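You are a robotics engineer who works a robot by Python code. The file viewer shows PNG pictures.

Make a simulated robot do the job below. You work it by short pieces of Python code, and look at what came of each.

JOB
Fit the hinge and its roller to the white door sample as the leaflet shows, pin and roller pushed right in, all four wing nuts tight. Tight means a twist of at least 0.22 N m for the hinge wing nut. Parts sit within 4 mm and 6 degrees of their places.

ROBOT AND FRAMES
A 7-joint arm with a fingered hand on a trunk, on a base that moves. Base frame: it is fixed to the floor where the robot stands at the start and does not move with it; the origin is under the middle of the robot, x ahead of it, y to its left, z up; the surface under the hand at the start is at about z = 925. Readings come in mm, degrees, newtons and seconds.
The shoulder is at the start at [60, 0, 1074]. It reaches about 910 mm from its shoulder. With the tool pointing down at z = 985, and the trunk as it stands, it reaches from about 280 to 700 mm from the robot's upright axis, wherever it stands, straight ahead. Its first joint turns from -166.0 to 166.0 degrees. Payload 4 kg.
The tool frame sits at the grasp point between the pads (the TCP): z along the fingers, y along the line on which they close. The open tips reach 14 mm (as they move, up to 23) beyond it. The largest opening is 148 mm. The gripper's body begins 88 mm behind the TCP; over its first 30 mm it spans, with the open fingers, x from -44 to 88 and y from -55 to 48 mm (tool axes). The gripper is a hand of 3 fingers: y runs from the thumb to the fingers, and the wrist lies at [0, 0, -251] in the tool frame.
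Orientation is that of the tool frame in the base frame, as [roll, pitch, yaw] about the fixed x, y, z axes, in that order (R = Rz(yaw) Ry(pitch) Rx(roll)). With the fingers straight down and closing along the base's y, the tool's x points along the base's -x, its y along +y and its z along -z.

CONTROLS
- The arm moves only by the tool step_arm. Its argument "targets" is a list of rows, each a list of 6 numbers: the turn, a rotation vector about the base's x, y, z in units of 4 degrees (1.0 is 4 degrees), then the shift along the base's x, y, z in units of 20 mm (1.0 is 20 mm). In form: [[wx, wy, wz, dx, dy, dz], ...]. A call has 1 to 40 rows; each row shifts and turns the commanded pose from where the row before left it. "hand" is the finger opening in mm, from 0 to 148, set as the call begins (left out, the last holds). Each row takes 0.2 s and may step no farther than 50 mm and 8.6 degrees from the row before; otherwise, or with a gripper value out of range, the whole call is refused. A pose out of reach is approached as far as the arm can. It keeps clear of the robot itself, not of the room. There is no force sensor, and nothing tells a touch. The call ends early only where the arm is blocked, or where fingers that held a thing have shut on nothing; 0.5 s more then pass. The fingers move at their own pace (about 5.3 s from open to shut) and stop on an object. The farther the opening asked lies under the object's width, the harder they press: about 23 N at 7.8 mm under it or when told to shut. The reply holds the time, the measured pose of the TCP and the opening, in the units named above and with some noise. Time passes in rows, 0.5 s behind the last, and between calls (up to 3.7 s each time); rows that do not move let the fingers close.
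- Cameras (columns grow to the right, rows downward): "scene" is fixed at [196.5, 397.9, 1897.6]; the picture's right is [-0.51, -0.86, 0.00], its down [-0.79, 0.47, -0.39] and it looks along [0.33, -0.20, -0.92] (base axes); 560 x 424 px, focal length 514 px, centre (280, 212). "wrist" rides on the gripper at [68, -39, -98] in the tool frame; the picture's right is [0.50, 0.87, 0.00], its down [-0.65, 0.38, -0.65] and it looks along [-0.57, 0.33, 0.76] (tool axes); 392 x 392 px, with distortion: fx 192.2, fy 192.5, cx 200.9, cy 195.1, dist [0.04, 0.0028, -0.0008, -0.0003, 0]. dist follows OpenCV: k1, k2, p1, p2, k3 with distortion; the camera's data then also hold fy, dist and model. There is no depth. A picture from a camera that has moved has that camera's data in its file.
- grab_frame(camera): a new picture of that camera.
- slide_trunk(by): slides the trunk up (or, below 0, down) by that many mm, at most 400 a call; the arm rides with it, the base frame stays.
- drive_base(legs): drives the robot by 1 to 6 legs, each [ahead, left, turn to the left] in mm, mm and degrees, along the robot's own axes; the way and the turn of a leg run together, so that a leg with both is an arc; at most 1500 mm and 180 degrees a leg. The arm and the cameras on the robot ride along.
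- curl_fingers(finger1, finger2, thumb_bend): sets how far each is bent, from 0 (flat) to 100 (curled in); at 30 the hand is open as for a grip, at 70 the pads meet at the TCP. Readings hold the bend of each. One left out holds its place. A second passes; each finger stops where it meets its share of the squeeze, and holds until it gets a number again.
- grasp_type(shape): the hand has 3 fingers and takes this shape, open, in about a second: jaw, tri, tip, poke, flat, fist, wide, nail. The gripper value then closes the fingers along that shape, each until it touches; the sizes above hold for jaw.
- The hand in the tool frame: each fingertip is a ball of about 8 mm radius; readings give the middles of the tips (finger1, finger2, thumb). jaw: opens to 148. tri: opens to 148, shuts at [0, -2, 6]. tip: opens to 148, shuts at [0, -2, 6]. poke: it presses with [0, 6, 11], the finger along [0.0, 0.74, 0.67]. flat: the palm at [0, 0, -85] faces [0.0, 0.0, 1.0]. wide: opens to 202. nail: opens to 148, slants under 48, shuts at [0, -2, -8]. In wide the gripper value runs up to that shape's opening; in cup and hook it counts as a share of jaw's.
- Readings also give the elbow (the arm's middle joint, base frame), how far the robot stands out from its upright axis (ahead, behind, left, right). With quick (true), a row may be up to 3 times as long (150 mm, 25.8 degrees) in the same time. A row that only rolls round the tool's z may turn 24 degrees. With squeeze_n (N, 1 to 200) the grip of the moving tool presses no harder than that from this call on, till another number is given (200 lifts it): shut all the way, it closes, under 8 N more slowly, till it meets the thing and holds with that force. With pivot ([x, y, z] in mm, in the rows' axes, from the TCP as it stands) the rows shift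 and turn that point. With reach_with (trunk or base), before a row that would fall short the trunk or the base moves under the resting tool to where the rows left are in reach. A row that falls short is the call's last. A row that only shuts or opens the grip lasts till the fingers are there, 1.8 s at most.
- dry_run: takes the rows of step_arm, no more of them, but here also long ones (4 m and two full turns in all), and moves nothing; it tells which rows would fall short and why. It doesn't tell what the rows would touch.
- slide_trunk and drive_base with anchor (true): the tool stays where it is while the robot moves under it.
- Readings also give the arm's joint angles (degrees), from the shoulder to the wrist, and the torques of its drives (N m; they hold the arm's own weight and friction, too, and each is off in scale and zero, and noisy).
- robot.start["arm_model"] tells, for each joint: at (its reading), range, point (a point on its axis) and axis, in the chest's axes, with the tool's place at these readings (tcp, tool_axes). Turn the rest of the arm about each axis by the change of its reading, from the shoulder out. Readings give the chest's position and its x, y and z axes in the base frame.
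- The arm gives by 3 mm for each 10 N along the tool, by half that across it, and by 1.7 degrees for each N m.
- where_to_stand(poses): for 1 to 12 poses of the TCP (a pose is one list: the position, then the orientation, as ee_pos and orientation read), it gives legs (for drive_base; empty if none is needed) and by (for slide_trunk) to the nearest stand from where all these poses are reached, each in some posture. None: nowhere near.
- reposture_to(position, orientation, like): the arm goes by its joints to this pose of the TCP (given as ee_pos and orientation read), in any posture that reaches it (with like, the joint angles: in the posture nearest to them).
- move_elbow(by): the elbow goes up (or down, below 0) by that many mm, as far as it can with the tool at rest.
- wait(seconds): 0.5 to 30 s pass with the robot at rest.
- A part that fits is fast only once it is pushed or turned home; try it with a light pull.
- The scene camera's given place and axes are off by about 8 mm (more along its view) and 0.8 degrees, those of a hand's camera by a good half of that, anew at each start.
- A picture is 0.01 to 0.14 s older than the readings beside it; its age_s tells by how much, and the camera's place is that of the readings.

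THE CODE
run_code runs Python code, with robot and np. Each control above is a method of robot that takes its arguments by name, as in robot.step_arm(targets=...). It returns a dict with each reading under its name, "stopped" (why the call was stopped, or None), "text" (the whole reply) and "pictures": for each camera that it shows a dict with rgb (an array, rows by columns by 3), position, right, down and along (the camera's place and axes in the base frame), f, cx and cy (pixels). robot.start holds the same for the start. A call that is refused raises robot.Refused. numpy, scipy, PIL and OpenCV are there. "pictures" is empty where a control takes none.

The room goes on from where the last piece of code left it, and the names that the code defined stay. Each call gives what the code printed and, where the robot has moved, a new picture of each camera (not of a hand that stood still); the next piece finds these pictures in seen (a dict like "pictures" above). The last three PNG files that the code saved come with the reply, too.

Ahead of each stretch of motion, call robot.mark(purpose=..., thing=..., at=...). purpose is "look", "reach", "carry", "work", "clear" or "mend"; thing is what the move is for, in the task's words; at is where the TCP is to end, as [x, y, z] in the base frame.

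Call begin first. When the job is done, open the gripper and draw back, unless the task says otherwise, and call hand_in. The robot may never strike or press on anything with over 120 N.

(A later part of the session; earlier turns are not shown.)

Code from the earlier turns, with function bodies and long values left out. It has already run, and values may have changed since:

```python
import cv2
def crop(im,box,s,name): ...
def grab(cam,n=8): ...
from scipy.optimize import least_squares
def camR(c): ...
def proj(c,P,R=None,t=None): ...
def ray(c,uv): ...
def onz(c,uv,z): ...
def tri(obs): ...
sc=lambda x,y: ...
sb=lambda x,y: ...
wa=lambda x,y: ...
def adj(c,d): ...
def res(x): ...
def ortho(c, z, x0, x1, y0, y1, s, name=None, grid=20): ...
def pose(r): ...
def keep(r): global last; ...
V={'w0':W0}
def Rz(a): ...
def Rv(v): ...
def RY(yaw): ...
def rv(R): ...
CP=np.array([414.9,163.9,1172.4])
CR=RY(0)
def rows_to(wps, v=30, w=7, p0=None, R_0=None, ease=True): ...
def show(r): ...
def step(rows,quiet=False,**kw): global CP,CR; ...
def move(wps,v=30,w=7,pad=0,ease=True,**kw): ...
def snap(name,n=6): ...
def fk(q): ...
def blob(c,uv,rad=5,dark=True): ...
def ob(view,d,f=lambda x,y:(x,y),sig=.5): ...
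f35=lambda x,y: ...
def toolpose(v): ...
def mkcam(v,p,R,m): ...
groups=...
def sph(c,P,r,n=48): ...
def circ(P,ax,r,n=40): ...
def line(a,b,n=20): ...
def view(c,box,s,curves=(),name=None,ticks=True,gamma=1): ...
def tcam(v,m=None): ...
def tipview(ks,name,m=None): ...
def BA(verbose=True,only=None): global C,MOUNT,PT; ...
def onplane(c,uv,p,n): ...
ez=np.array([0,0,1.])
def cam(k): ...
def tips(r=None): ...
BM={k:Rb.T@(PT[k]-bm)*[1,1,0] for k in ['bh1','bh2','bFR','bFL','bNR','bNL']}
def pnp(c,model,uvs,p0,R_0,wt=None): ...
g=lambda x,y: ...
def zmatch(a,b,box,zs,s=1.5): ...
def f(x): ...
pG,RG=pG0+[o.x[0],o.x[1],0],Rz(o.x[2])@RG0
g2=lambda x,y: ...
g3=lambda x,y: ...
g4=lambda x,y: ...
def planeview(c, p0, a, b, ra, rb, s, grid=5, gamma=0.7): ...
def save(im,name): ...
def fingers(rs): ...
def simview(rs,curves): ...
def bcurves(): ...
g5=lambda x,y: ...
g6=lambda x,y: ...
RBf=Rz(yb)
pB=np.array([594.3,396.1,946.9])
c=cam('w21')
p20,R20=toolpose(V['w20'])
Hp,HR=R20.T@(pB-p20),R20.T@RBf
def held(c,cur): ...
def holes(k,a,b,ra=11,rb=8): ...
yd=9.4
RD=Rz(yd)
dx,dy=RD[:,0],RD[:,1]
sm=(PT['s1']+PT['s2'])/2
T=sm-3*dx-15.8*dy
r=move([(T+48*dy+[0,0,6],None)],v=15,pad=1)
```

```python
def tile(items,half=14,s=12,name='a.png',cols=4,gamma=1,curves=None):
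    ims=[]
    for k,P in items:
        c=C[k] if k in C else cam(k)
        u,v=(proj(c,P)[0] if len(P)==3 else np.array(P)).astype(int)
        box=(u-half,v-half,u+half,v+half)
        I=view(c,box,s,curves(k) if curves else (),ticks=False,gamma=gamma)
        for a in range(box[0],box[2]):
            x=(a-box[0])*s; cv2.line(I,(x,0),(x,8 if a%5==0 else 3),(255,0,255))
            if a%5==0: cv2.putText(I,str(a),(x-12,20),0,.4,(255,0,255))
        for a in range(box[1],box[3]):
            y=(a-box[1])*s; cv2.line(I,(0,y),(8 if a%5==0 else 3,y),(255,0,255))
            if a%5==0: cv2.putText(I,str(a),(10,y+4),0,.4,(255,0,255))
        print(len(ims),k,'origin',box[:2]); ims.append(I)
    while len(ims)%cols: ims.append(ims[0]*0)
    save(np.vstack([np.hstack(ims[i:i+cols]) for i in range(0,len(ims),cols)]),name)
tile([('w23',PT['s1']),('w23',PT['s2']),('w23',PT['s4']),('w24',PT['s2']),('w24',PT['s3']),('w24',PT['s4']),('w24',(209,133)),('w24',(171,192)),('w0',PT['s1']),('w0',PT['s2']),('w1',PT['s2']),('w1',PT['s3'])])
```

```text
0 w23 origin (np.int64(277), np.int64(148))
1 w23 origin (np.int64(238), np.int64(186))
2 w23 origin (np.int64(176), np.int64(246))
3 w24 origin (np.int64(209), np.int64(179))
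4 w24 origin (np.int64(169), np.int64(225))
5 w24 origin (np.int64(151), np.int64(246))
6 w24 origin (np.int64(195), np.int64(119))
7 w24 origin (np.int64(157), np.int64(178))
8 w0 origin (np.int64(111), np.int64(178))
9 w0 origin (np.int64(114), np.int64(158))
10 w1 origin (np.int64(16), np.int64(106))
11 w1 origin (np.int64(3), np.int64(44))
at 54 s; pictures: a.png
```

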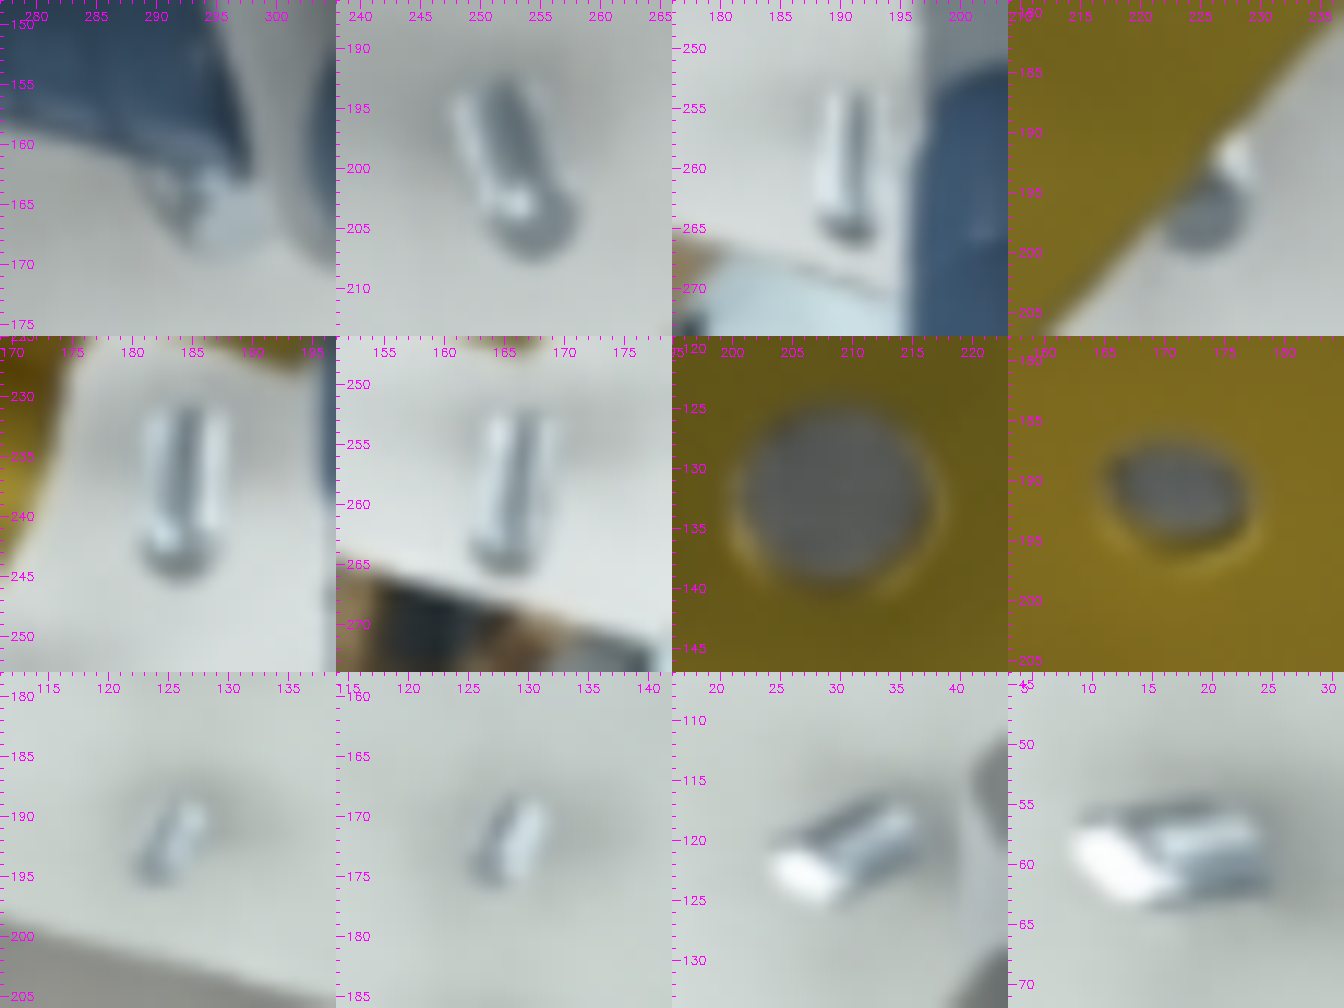

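```python
g7=lambda x,y:(60+x/3.5,20+y/3.5)
ob('w23',{'t1':(295.5,165.9),'t2':(254.4,204.6),'t4':(190.5,265.0)},sig=.3);ob('w24',{'t2':(225.0,196.7),'t3':(183.7,243.3),'t4':(165.1,264.2)},sig=.3)
ob('w1',{'t2':(27.3,123.0),'t3':(11.7,60.2)},sig=.4);ob('w0',{'t1':(123.9,194.4),'t2':(127.3,174.5)},sig=.4)
ob('w23',{'r1':(732,236),'r2':(704,274),'redR':(718,255),'seamR':(668,720)},g7,.3);ob('w24',{'r1':(586,122),'r2':(559,172),'redR':(572.5,147),'seamR':(589,707),'dNR':(416,879)},g7,.3)
ob('w0',{'seamR':(99,475),'dNR':(125,88)},wa)
ob('w23',{'s2':(252.8,199.8),'s4':(190.7,259.8)});ob('w24',{'s3':(184,237.8),'s4':(165.8,258.8)})
groups['t']=['t1','t2','t3','t4'];groups['door']+=['r1','r2','seamR','dNR']
BA(only='stdr')
def edgepts(c,curve,w=3.0,fn=None):
    # subpixel edge points along a projected curve
    uv=proj(c,curve);t=np.gradient(uv,axis=0);t/=np.linalg.norm(t,axis=1)[:,None];nrm=np.c_[-t[:,1],t[:,0]]
    s=np.arange(-w,w+.01,.1);out=[]
    img=np.float32(c['rgb'])
    for q,nv in zip(uv,nrm):
        pts=q+np.outer(s,nv)-.5
        a=cv2.remap(img,np.float32(pts[:,0:1]),np.float32(pts[:,1:2]),cv2.INTER_CUBIC)[:,0,:].astype(float)
        d=a[-6:].mean(0)-a[:6].mean(0); y=(a-a[:6].mean(0))@d/(d@d)
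        i=np.argmin(np.abs(y-.5)+.02*np.abs(s)); out.append(np.r_[q+s[i]*nv,nv,np.linalg.norm(d)])
    return np.array(out)
def fitedges(c,curves,p,R,pts=(),its=3,w=3.,prior=(5,3),minc=15):
    M=np.vstack(curves);p0=p.copy();Ri=R.copy()
    for it in range(its):
        E=np.vstack([edgepts(c,p+cu@R.T,w) for cu in curves]);ok=E[:,4]>minc
        def f(x):
            Q=Rv(x[3:])@R;q=p+x[:3]
            r=[((proj(c,q+M[ok]@Q.T)-E[ok,:2])*E[ok,2:4]).sum(1)/.4,(q-p0)/prior[0],rv(Q@Ri.T)/prior[1]]
            for m,uv,sg in pts: r.append((proj(c,q+Q@m)[0]-uv)/sg)
            return np.concatenate(r)
        o=least_squares(f,np.zeros(6),loss='cauchy');p=p+o.x[:3];R=Rv(o.x[3:])@R
    return p,R,np.median(np.abs(o.fun))*.4,np.sqrt(np.diag(np.linalg.inv(o.jac.T@o.jac)))
ec=[line([45,34.7,0],[5,34.7,0],15),line([-35,34.7,0],[-50,34.7,0],5),line([48,31,0],[48,-28,0],20),line([30,-34.7,0],[-28,-34.7,0],20),line([-54.2,32,0],[-54.2,22,0],5),line([-54.2,-24,0],[-54.2,-32,0],5)]
for k in ('w22','w23','w24'):
    c=tcam(V[k]);p,R,e_,sd=fitedges(c,ec,Hp,HR,[(BM['bh1']-[0,0,1.2],(208.5,132.5),.15),(BM['bh2']-[0,0,1.2],(171.05,191.3),.15)]);print(p,rv(R@HR.T),e_,sd)
Hp,HR=p,R
print(HR)
c=cam('w24');view(c,(100,40,300,260),5.5,held(c,bcurves()),'a.png');
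```

```text
outlier w0 n2 [0.26 3.58]
cost 58.48397263094597 188 scene [ 14.35  -0.58 -14.14   0.66  -0.31  -0.45] mount [-2.25 -4.96 -3.44 -0.38 -0.13  0.04] sd [0.42 0.33 0.96 0.09 0.11 0.09]
dFL [632.99 152.8  965.21] [0.89 0.7  1.2 ]
dFR [668.15 -62.06 965.21] [1.21 0.91 1.2 ]
dNL [379.29 112.2  965.13] [0.73 0.86 1.2 ]
dNR [ 415.87 -103.99  965.17] [0.75 0.59 1.18]
r1 [649.14  23.99 965.26] [0.4  0.37 1.2 ]
r2 [641.21  22.77 965.25] [0.39 0.37 1.2 ]
redL [626.15 141.8  965.24] [0.89 0.72 1.2 ]
redR [645.25  23.42 965.29] [0.39 0.37 1.2 ]
s1 [626.48 -34.64 973.67] [1.08 0.85 1.2 ]
s2 [575.62 -43.12 973.66] [0.62 0.64 1.18]
s3 [496.35 -55.4  973.65] [0.71 0.58 1.17]
s4 [445.34 -63.64 973.68] [0.69 0.53 1.17]
seamL [506.69 131.5  965.23] [0.69 0.62 1.2 ]
seamR [541.8  -82.8  965.17] [0.63 0.63 1.17]
t1 [626.68 -34.43 981.12] [0.46 0.62 1.16]
t2 [576.05 -42.83 981.11] [0.49 0.5  1.14]
t3 [496.88 -55.71 981.28] [0.66 0.52 1.14]
t4 [445.12 -63.82 981.14] [1.12 0.75 1.18]
tubeR [625.2  462.97 983.31] [5.37 5.85 5.78]
[  2.79 -15.14   5.94] [ 1.02 -0.84  1.37] 0.19764964054635123 [0.11 0.11 0.25 0.31 0.25 0.18]
[  3.08 -16.36   5.01] [-0.1   0.16  0.29] 0.09706752640082461 [0.06 0.07 0.22 0.31 0.22 0.12]
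[  3.01 -16.31   5.  ] [-0.03  0.25  0.26] 0.10727053289288929 [0.07 0.07 0.22 0.32 0.23 0.12]
[[ 1.    0.01 -0.  ]
 [ 0.01 -1.    0.  ]
 [-0.   -0.   -1.  ]]
at 54 s; pictures: a.png
```

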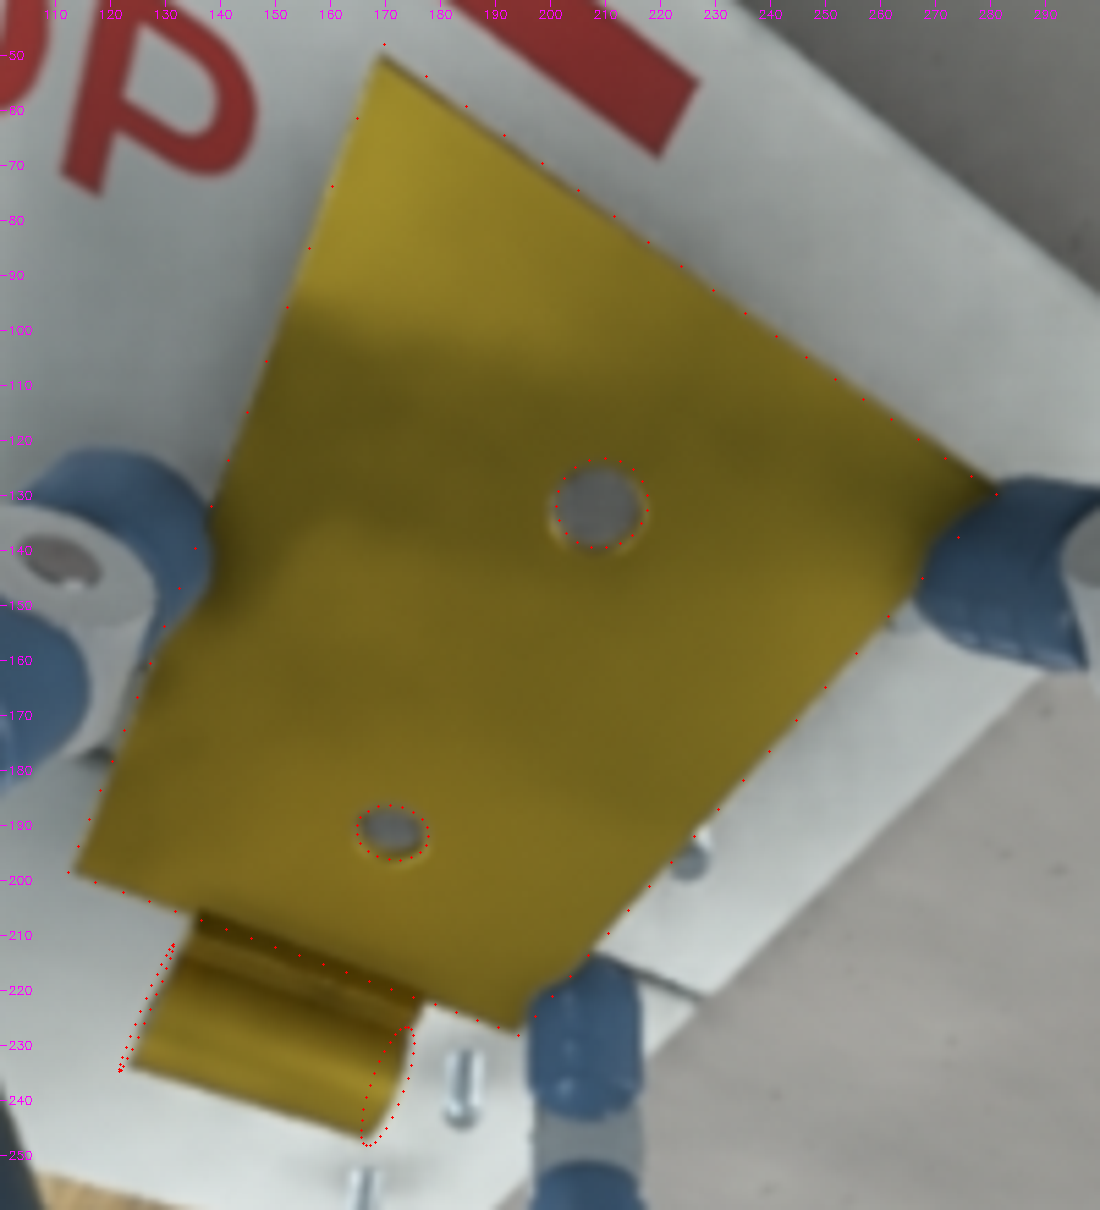

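```python
yd=9.3; RD=Rz(yd); dx,dy=RD[:,0],RD[:,1]
sm=(PT['t1']+PT['t2'])/2
Rt=RD@HR.T; T=sm+[0,0,5.5]-Rt@Hp; print(T,rv(Rt@CR.T))
r=move([(T+[0,0,6]+8*dy,Rt),(T,None)],v=14,pad=2)
snap('w25');c=cam('w25')
def studc(k=None): return [circ(PT[t],ez,3.8,20) for t in ('t1','t2','t3','t4')]+[[PT[s]] for s in ('r1','r2','seamR','dNR','dFR')]
view(c,(100,20,320,280),4.5,held(c,bcurves())+studc(),'a.png');
tile([('w25',(209,133)),('w25',(171,192))],half=16,s=16,cols=2,name='b.png');print(proj(c,[PT['t1'],PT['t2']]))
print([c['tp']+c['tR']@(Hp+HR@BM[h])-PT[t] for h,t in(('bh1','t1'),('bh2','t2'))])
```

```text
[601.18 -55.19 991.7 ] [-0.25  0.21  0.38]
t 56.0 stop None | pos [601.5 -56.7 991.8] err [ 0.32 -1.51  0.1 ] rerr [ 0.23 -0.11  0.32] | gap 88.0 bend [48.0, 48.0, 45.0] 
   tips [[43.1, 25.1, 6.6], [-41.2, 24.2, 5.3], [-0.2, -56.9, 6.2]] 
   q [2.8, 43.1, -33.6, 69.1, 23.0, 74.1, 44.8] tq [-0.63, -25.76, -2.69, -6.96, 0.05, -0.09, -0.03]
0 w25 origin (np.int64(193), np.int64(117))
1 w25 origin (np.int64(155), np.int64(176))
[[207.67 127.63]
 [171.25 186.25]]
[array([ 0.45, -0.73,  5.59]), array([-0.07, -0.92,  5.4 ])]
at 56 s; pictures: scene, wrist, a.png, b.png
```

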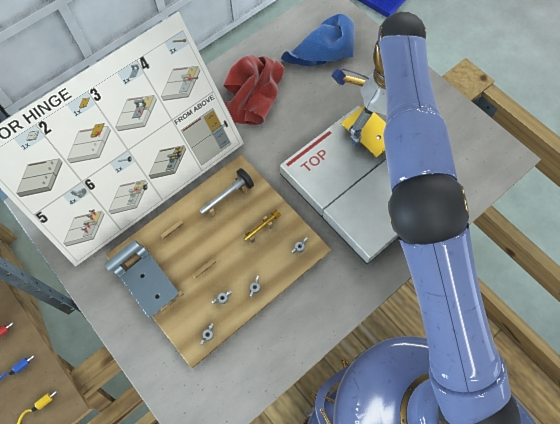

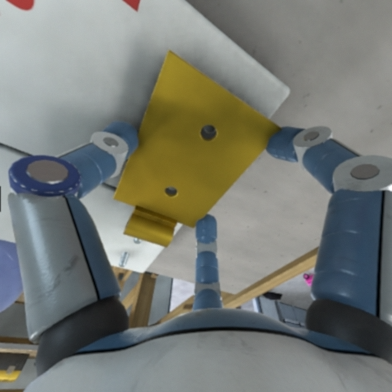

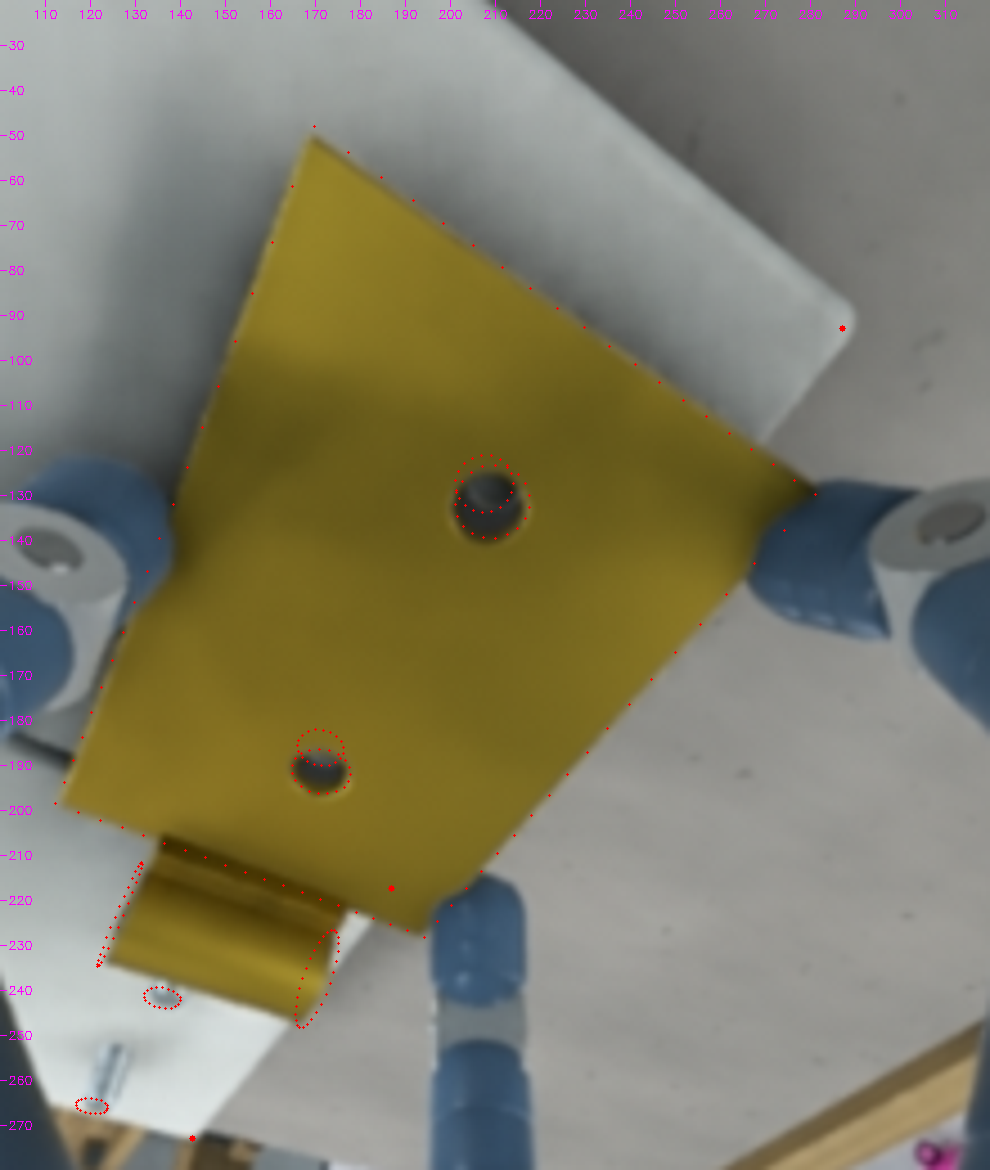

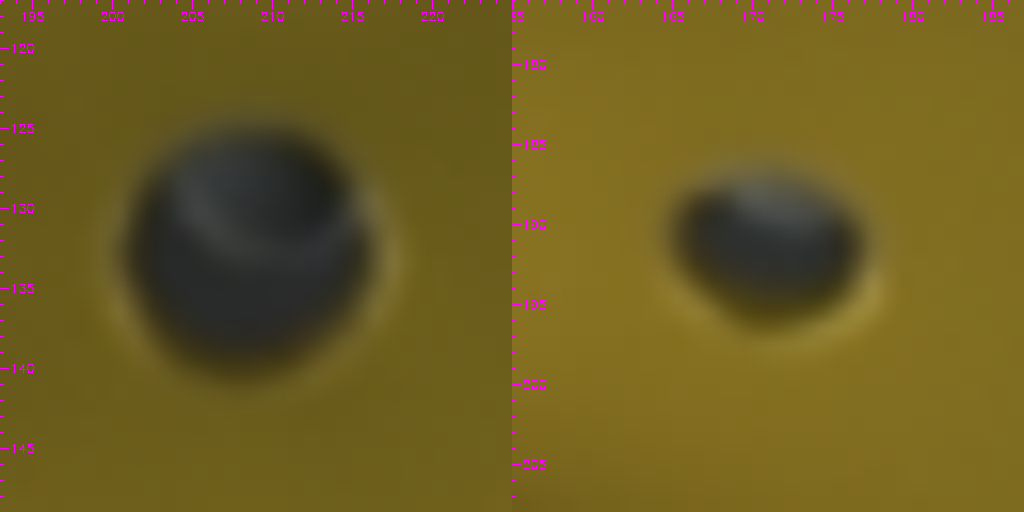

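```python
es=[onz(c,uv,PT['t1'][2])-(c['tp']+c['tR']@(Hp+HR@BM[h])) for h,uv in(('bh1',(209.8,127.3)),('bh2',(172.3,186.2)))];print(es)
d=np.mean(es,0);d[2]=0
r=move([(CP+d+[0,0,-1],None)],pad=1)
r=move([(CP+[0,0,-5],None)],v=2.5,ease=False)
snap('w26');c=cam('w26')
view(c,(100,20,320,280),4.5,held(c,bcurves())+studc(),'a.png');
tile([('w26',(209,133)),('w26',(171,192))],half=16,s=16,cols=2,name='b.png',gamma=.7)
```

```text
[array([ 0.51, -0.11, -5.59]), array([ 0.61,  0.35, -5.39])]
t 56.5 stop None | pos [600.7 -55.9 990.8] err [-1.04 -0.83  0.1 ] rerr [ 0.23 -0.11  0.32] | gap 88.0 bend [48.0, 48.0, 45.0] 
   tips [[43.1, 25.1, 6.6], [-41.2, 24.2, 5.3], [-0.2, -56.9, 6.2]] 
   q [2.8, 43.2, -33.5, 69.2, 23.1, 74.0, 44.8] tq [-0.35, -25.17, -2.47, -7.24, 0.07, 0.02, -0.07]
t 57.4 stop None | pos [601.6 -56.8 986. ] err [-0.14 -1.73  0.3 ] rerr [ 0.23 -0.11  0.32] | gap 88.0 bend [48.0, 48.0, 45.0] 
   tips [[43.1, 25.1, 6.6], [-41.2, 24.2, 5.3], [-0.2, -56.9, 6.2]] 
   q [2.9, 43.5, -33.4, 69.5, 23.2, 73.4, 44.8] tq [-0.72, -25.63, -2.72, -7.04, 0.04, -0.03, -0.05]
0 w26 origin (np.int64(193), np.int64(117))
1 w26 origin (np.int64(155), np.int64(176))
at 57 s; pictures: scene, wrist, a.png, b.png
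```

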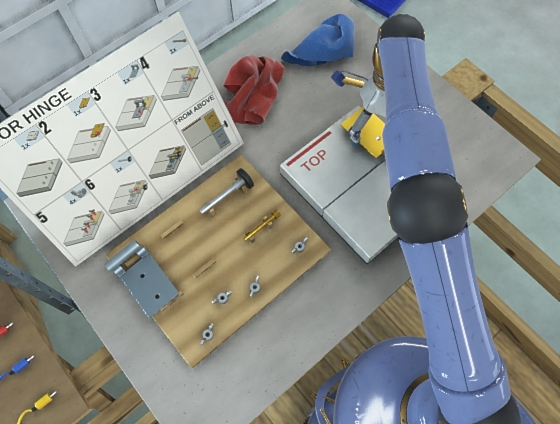

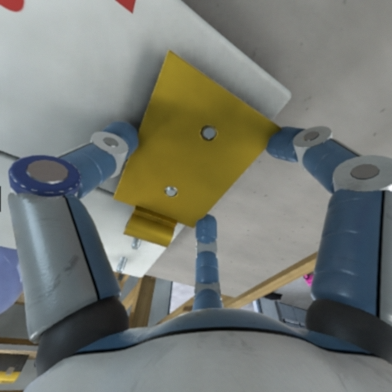

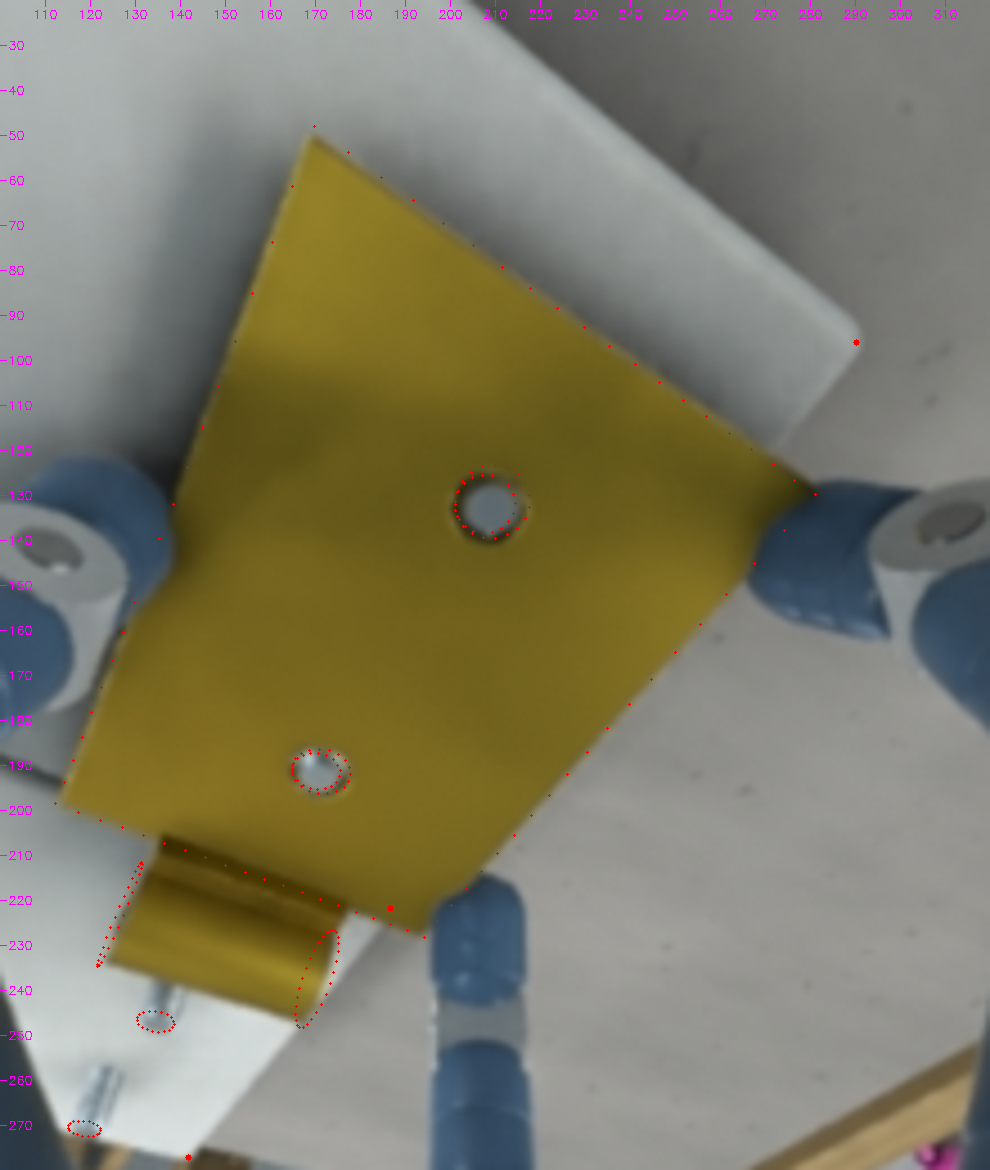

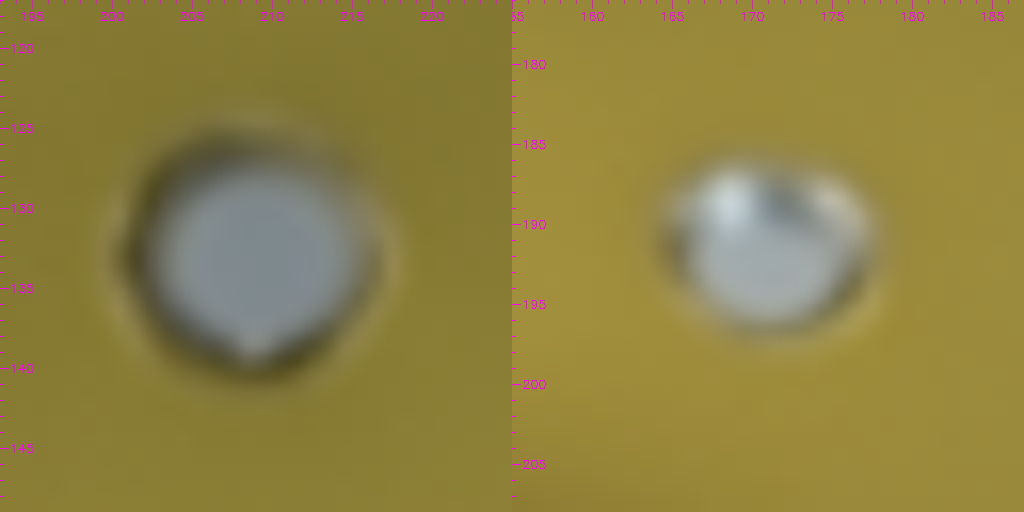

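```python
r=move([([CP[0],CP[1],977.6],None)],v=3,ease=False)
snap('w27')
robot.mark(purpose='clear',thing='brass hinge leaf',at=(CP+[0,0,25]).tolist())
r=step([[0,0,0,0,0,.02]]+[[0]*6]*3,hand=108,squeeze_n=200)
snap('w28')
r=move([(CP+[0,0,28],None)],v=14)
snap('w29');c=cam('w29')
pB1=sm*[1,1,0]+[0,0,968.2]
view(c,(100,20,320,280),4.5,[pB1+cu@RD.T for cu in bcurves()]+studc(),'a.png');
view(cam('w28'),(100,20,320,290),4.5,[pB1+cu@RD.T for cu in bcurves()]+studc(),'b.png');
```

```text
t 58.3 stop None | pos [600.5 -55.  979.9] err [-1.24  0.07  2.3 ] rerr [ 0.38 -0.39  0.12] | gap 87.9 bend [48.0, 48.0, 45.0] 
   tips [[43.1, 25.1, 6.6], [-41.2, 24.2, 5.3], [-0.2, -56.9, 6.2]] 
   q [3.0, 43.8, -33.1, 70.1, 23.6, 72.6, 44.6] tq [-0.55, -19.4, -1.35, -4.43, -0.2, 0.52, -0.14]
t 60.6 stop None | pos [601.4 -55.4 980.5] err [-0.34 -0.33  2.5 ] rerr [0.51 0.04 0.12] | gap 110.9 bend [41.0, 41.0, 39.0] 
   tips [[53.4, 30.5, 6.6], [-53.6, 30.6, 5.6], [-0.2, -68.0, 6.7]] 
   q [3.1, 44.0, -33.0, 69.7, 23.5, 73.0, 44.6] tq [-0.57, -21.61, -2.08, -5.28, -0.06, -0.25, -0.07]
t 61.4 stop None | pos [ 600.3  -56.2 1006.6] err [-1.44 -1.13  0.6 ] rerr [ 0.14 -0.12  0.12] | gap 109.3 bend [41.0, 41.0, 40.0] 
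   tips [[53.4, 30.5, 6.6], [-53.6, 30.6, 5.6], [-0.5, -62.2, 6.4]] 
   q [3.0, 42.5, -33.6, 67.3, 22.5, 76.4, 45.5] tq [-0.46, -22.69, -2.13, -6.83, 0.04, 0.02, -0.05]
at 61 s; pictures: scene, wrist, a.png, b.png
```

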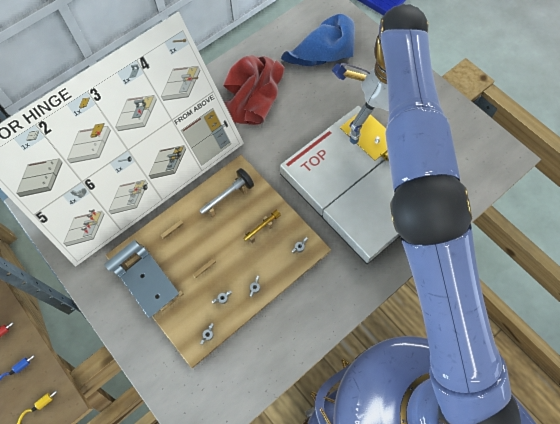

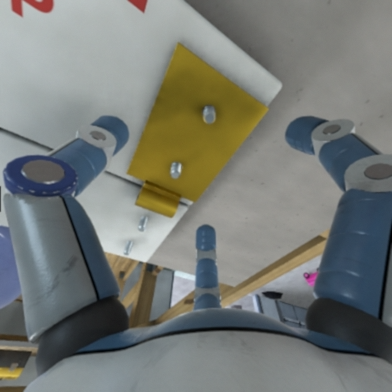

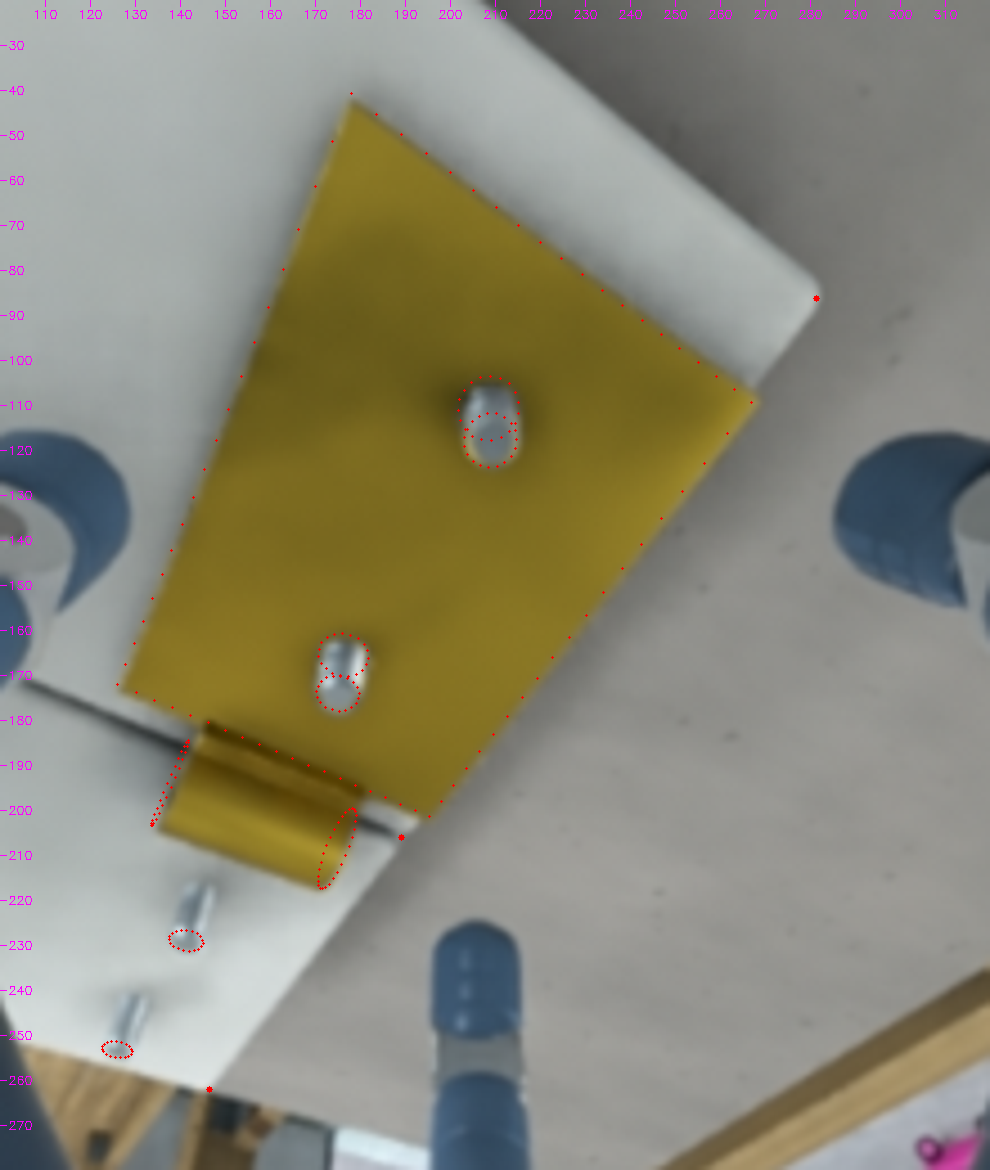

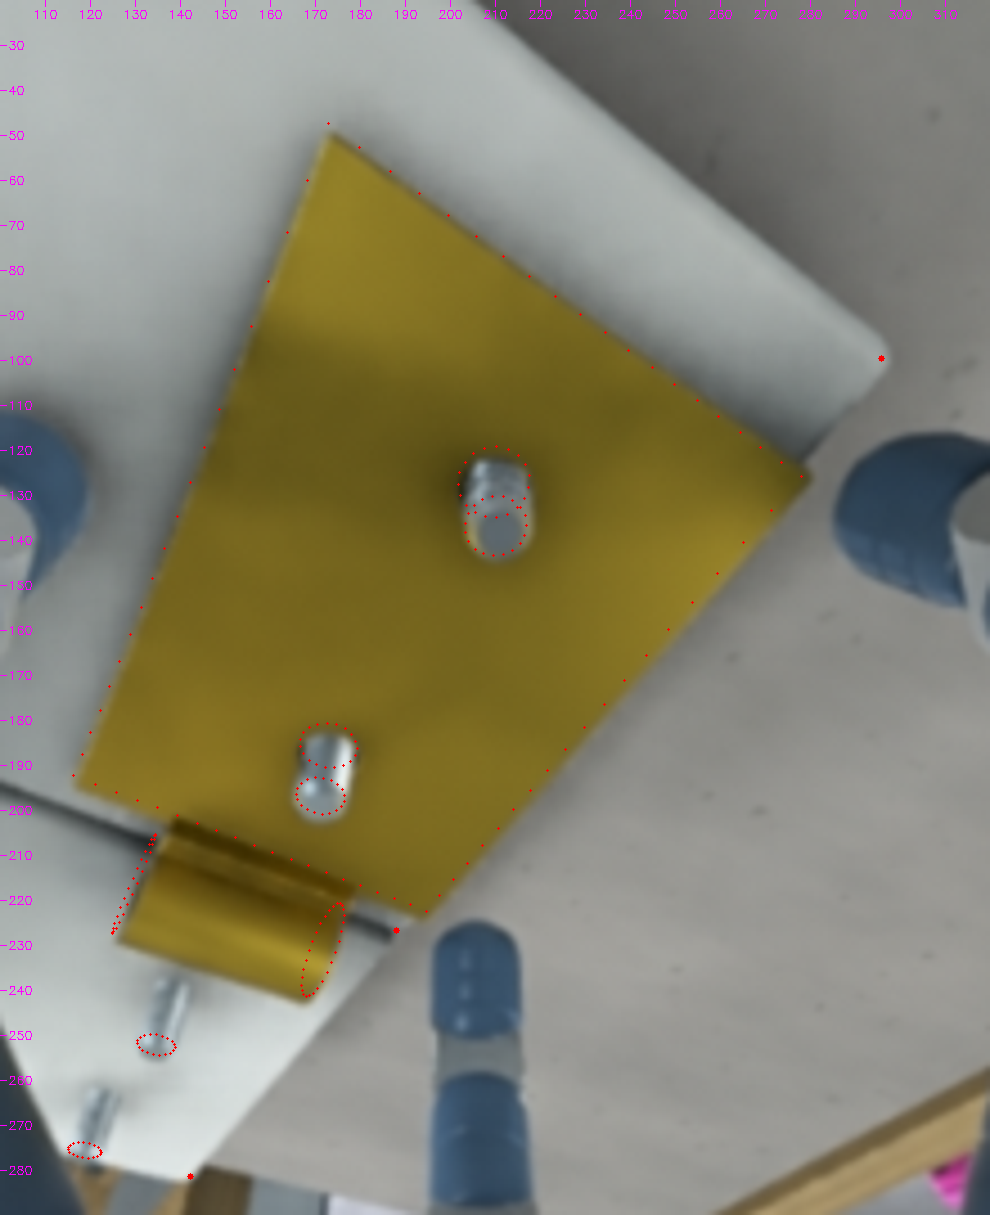

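```python
pG=np.array([553,488,947.]); 
RtG=RG@RY(180); G=pG+RG@[7,-14.3,4.5]
robot.mark(purpose='reach',thing='grey hinge leaf',at=G.tolist())
Hh=G+RG[:,2]*52
r=move([(CP+[-5,30,25],None),(Hh+[5,-90,30],RtG),(Hh,None)],v=36,pad=1,hand=108)
snap('w30');c=cam('w30')
def gcurves():
    co=[[-48,-34.3,0],[54,-34.3,0],[54,34.3,0],[-48,34.3,0],[-48,-34.3,0]]
    return [line(a,b) for a,b in zip(co[:-1],co[1:])]+[circ([s*25.8,0,0],ez,4.6,20) for s in(-1,1)]+[circ([66,s*34.3,8],[0,1,0],9.3,30) for s in(-1,1)]+[circ([66,s*34.3,37],[0,1,0],10.5,30) for s in(-1,1)]
view(c,(20,0,360,300),3.5,[pG+cu@RG.T for cu in gcurves()],'a.png');
```

```text
t 65.5 stop None | pos [ 562.6  482.  1004.5] err [-2.18 -0.49  0.26] rerr [0.11 0.01 0.11] | gap 108.7 bend [41.0, 41.0, 41.0] 
   tips [[54.2, 30.9, 6.0], [-53.6, 30.6, 5.6], [-0.5, -62.2, 6.4]] 
   q [-46.8, 54.4, -28.4, 44.0, 17.5, 90.9, 107.1] tq [-0.33, -27.08, -1.68, -6.22, 0.02, -0.06, -0.07]
at 66 s; pictures: scene, wrist, a.png
```

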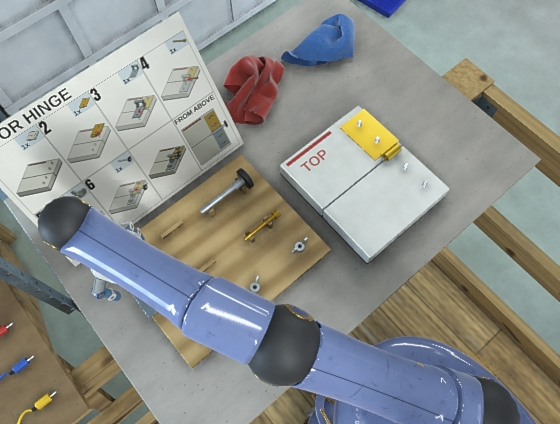

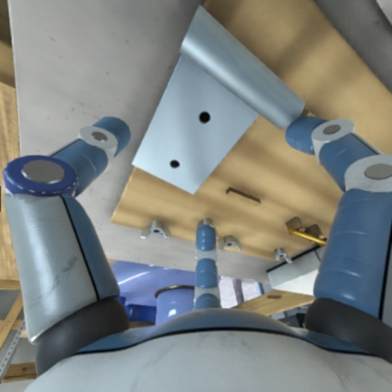

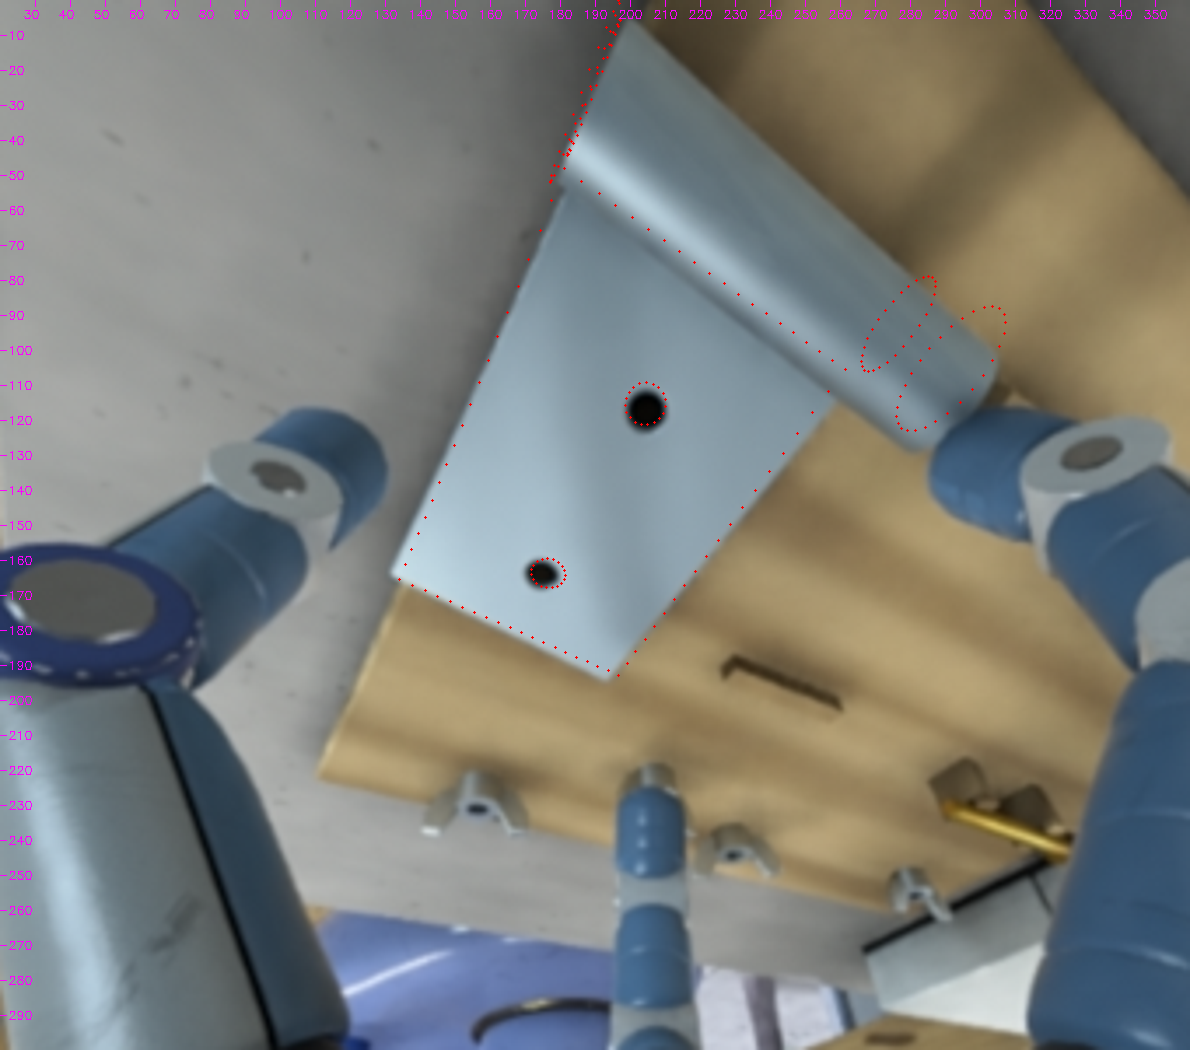

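```python
g8=lambda x,y:(20+x/3.5,y/3.5); g9=lambda x,y:(40+x/4,20+y/4)
GO=[('w30','gh1',blob(V['w30'],g8(646,411),9),.25),('w30','gh2',blob(V['w30'],g8(542,574),7),.25),('w30','gNL',g8(389,574),.5),('w30','gNR',g8(609,683),.5),
('w18','gh1',blob(V['w18'],g2(268,54),14),.8),('w18','gh2',blob(V['w18'],g2(126,294),11),.8),
('w12','gh2',g9(345,745),.6),('w12','gNR',g9(466,759),.7),('w12','gNL',g9(353,841),.7),('w12','gkR',g9(68,388),.8),
('w11','gh2',g4(936,706),.6),('w11','gNR',g4(1018,598),.7),('w11','gNL',g4(1075,743),.7),('w11','gkR',g4(480,779),.7),('w11','tubeR',g4(467,931),.7),
('w17','gkR',g5(148,433),.7),('w17','gkL',g5(108,544),.7),('w17','tubeR',g5(28,451),.8),('w16','gkR',g6(864,434),.7),('w16','gkL',g6(824,547),.7)]
def gm(x): return {'gh1':np.array([25.75,0,-1]),'gh2':np.array([-25.75,0,-1]),'gkR':np.array([x[6],-x[9],x[7]]),'gkL':np.array([x[6],x[10],x[7]]),'tubeR':np.array([x[6],-x[9],x[8]]),'gNR':np.array([x[11],-x[9],0]),'gNL':np.array([x[11],x[9],0])}
cs={k:cam(k) for k in {a[0] for a in GO}}
def f(x):
    M=gm(x);R=Rv(x[3:6])@Rz(9)
    return np.concatenate([(proj(cs[v],x[:3]+R@M[k])[0]-uv)/s for v,k,uv,s in GO])
o=least_squares(f,[552,480,946,0,0,0,66,6,33,34.7,19,-47.8]);print(o.x,o.cost,len(o.fun),np.sqrt(np.diag(np.linalg.inv(o.jac.T@o.jac))));print(o.fun)
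GM=gm(o.x);pG,RG=o.x[:3],Rv(o.x[3:6])@Rz(9)
print([pG+RG@[a,b,0] for a in(-48,7,54) for b in(-34.3,34.3)])
view(c,(20,0,360,300),3.5,[pG+cu@RG.T for cu in gcurves()],'a.png');
```

```text
[552.04 488.08 947.64  -7.87   1.17  -0.99  66.94   6.61  35.93  34.96  18.78 -48.29] 27.869910370399193 40 [0.18 0.14 0.36 0.43 0.49 0.2  0.41 1.06 1.   0.32 1.23 0.32]
[ 0.85 -0.43  1.82 -2.18  0.53 -0.59  0.3  -2.03 -2.92  1.86 -1.97  1.48  0.99  0.29  0.19  0.23 -0.42  1.19  0.11 -0.15  1.13 -0.16  0.79  1.07
  1.48  1.02 -0.77  0.92 -1.14  1.27  0.79  0.08  0.97 -0.75  1.5  -0.44 -1.51  0.26  1.2   1.41]
[array([509.36, 447.87, 954.12]), array([499.7 , 515.18, 945.04]), array([563.79, 455.38, 951.9 ]), array([554.13, 522.69, 942.82]), array([610.32, 461.8 , 950.  ]), array([600.66, 529.11, 940.92])]
at 66 s; pictures: a.png
```

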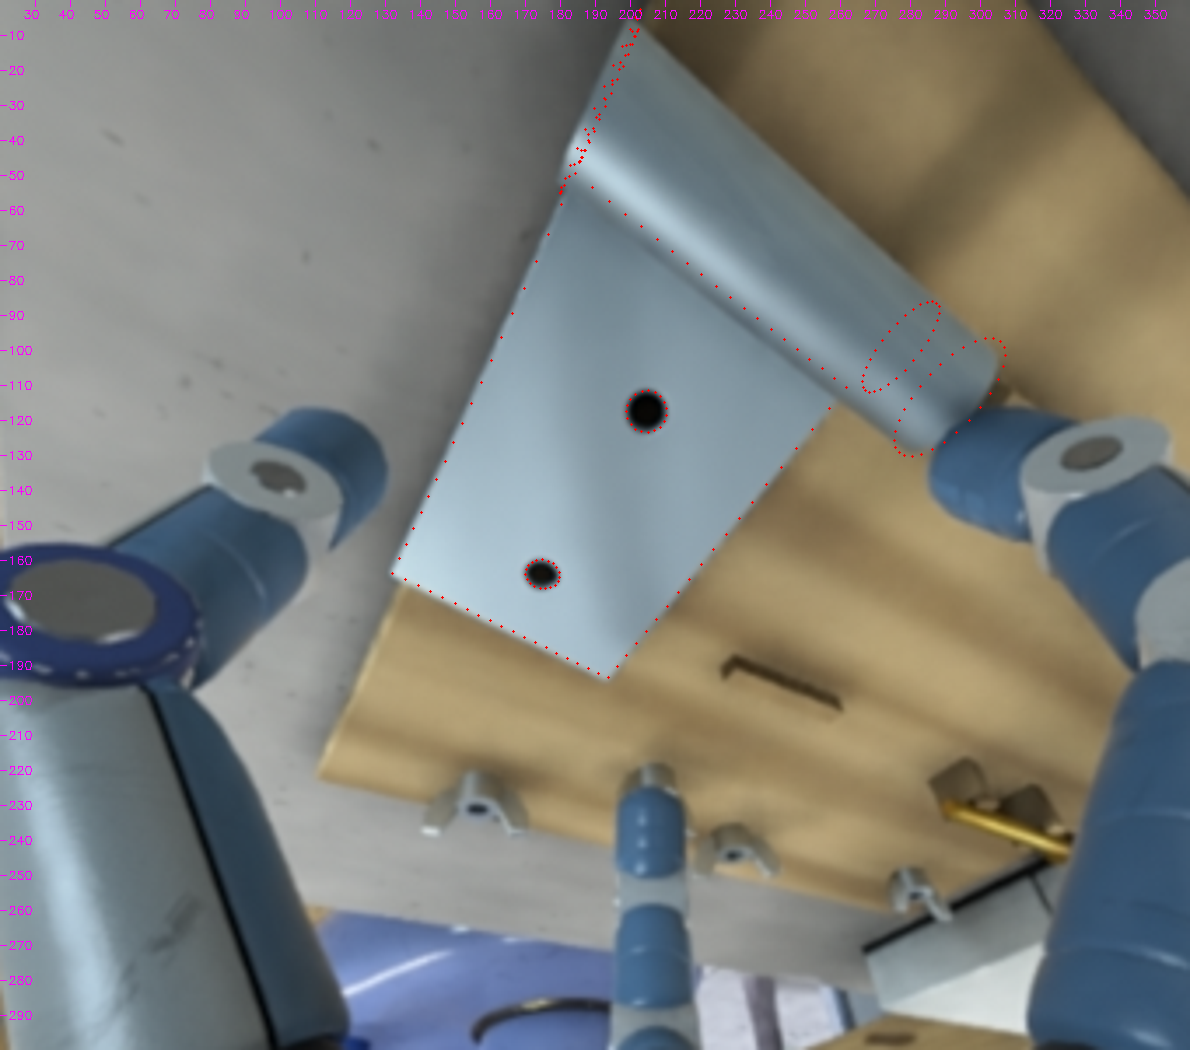

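```python
for k,uv in [('w18',g2(582,80)),('w18',g2(600,50)),('w19',g2(378,42)),('w30',g8(1010,385)),('w12',g9(150,392)),('w12',g9(115,365)),('w21',g2(402,36))]: print(k,(onz(cam(k),uv,944)-pG)@RG)
RtG=RG@RY(180); G=pG+RG@[5,-14.3,4.7]
r=move([(G+RG[:,2]*14+[1,0,0],RtG)],v=13,pad=1)
snap('w31');c=cam('w31');print((tips()-pG)@RG)
view(c,(40,0,380,300),3.5,[pG+cu@RG.T for cu in gcurves()]+[sph(c,t,8) for t in tips()],'a.png');
```

```text
w18 [ 61.91 -37.15  -6.12]
w18 [ 66.52 -36.51  -5.84]
w19 [ 61.57 -35.93  -5.97]
w30 [ 73.11 -69.9  -10.04]
w12 [ 60.37 -37.51  -6.23]
w12 [ 68.97 -35.98  -5.67]
w21 [ 62.37 -37.43  -6.14]
t 66.8 stop None | pos [560.9 477.1 968.1] err [ 0.5  -0.19  0.25] rerr [-0.13  0.27 -0.05] | gap 108.7 bend [41.0, 41.0, 41.0] 
   tips [[54.2, 30.9, 6.0], [-53.6, 30.6, 5.6], [-0.5, -62.2, 6.4]] 
   q [-49.2, 53.3, -29.1, 53.3, 16.9, 83.1, 108.8] tq [-0.43, -26.91, -2.12, -6.32, -0.11, -0.07, -0.07]
[[ 60.61 -45.66  12.72]
 [-47.19 -45.32  13.67]
 [  5.94  47.46  12.46]]
at 67 s; pictures: scene, wrist, a.png
```

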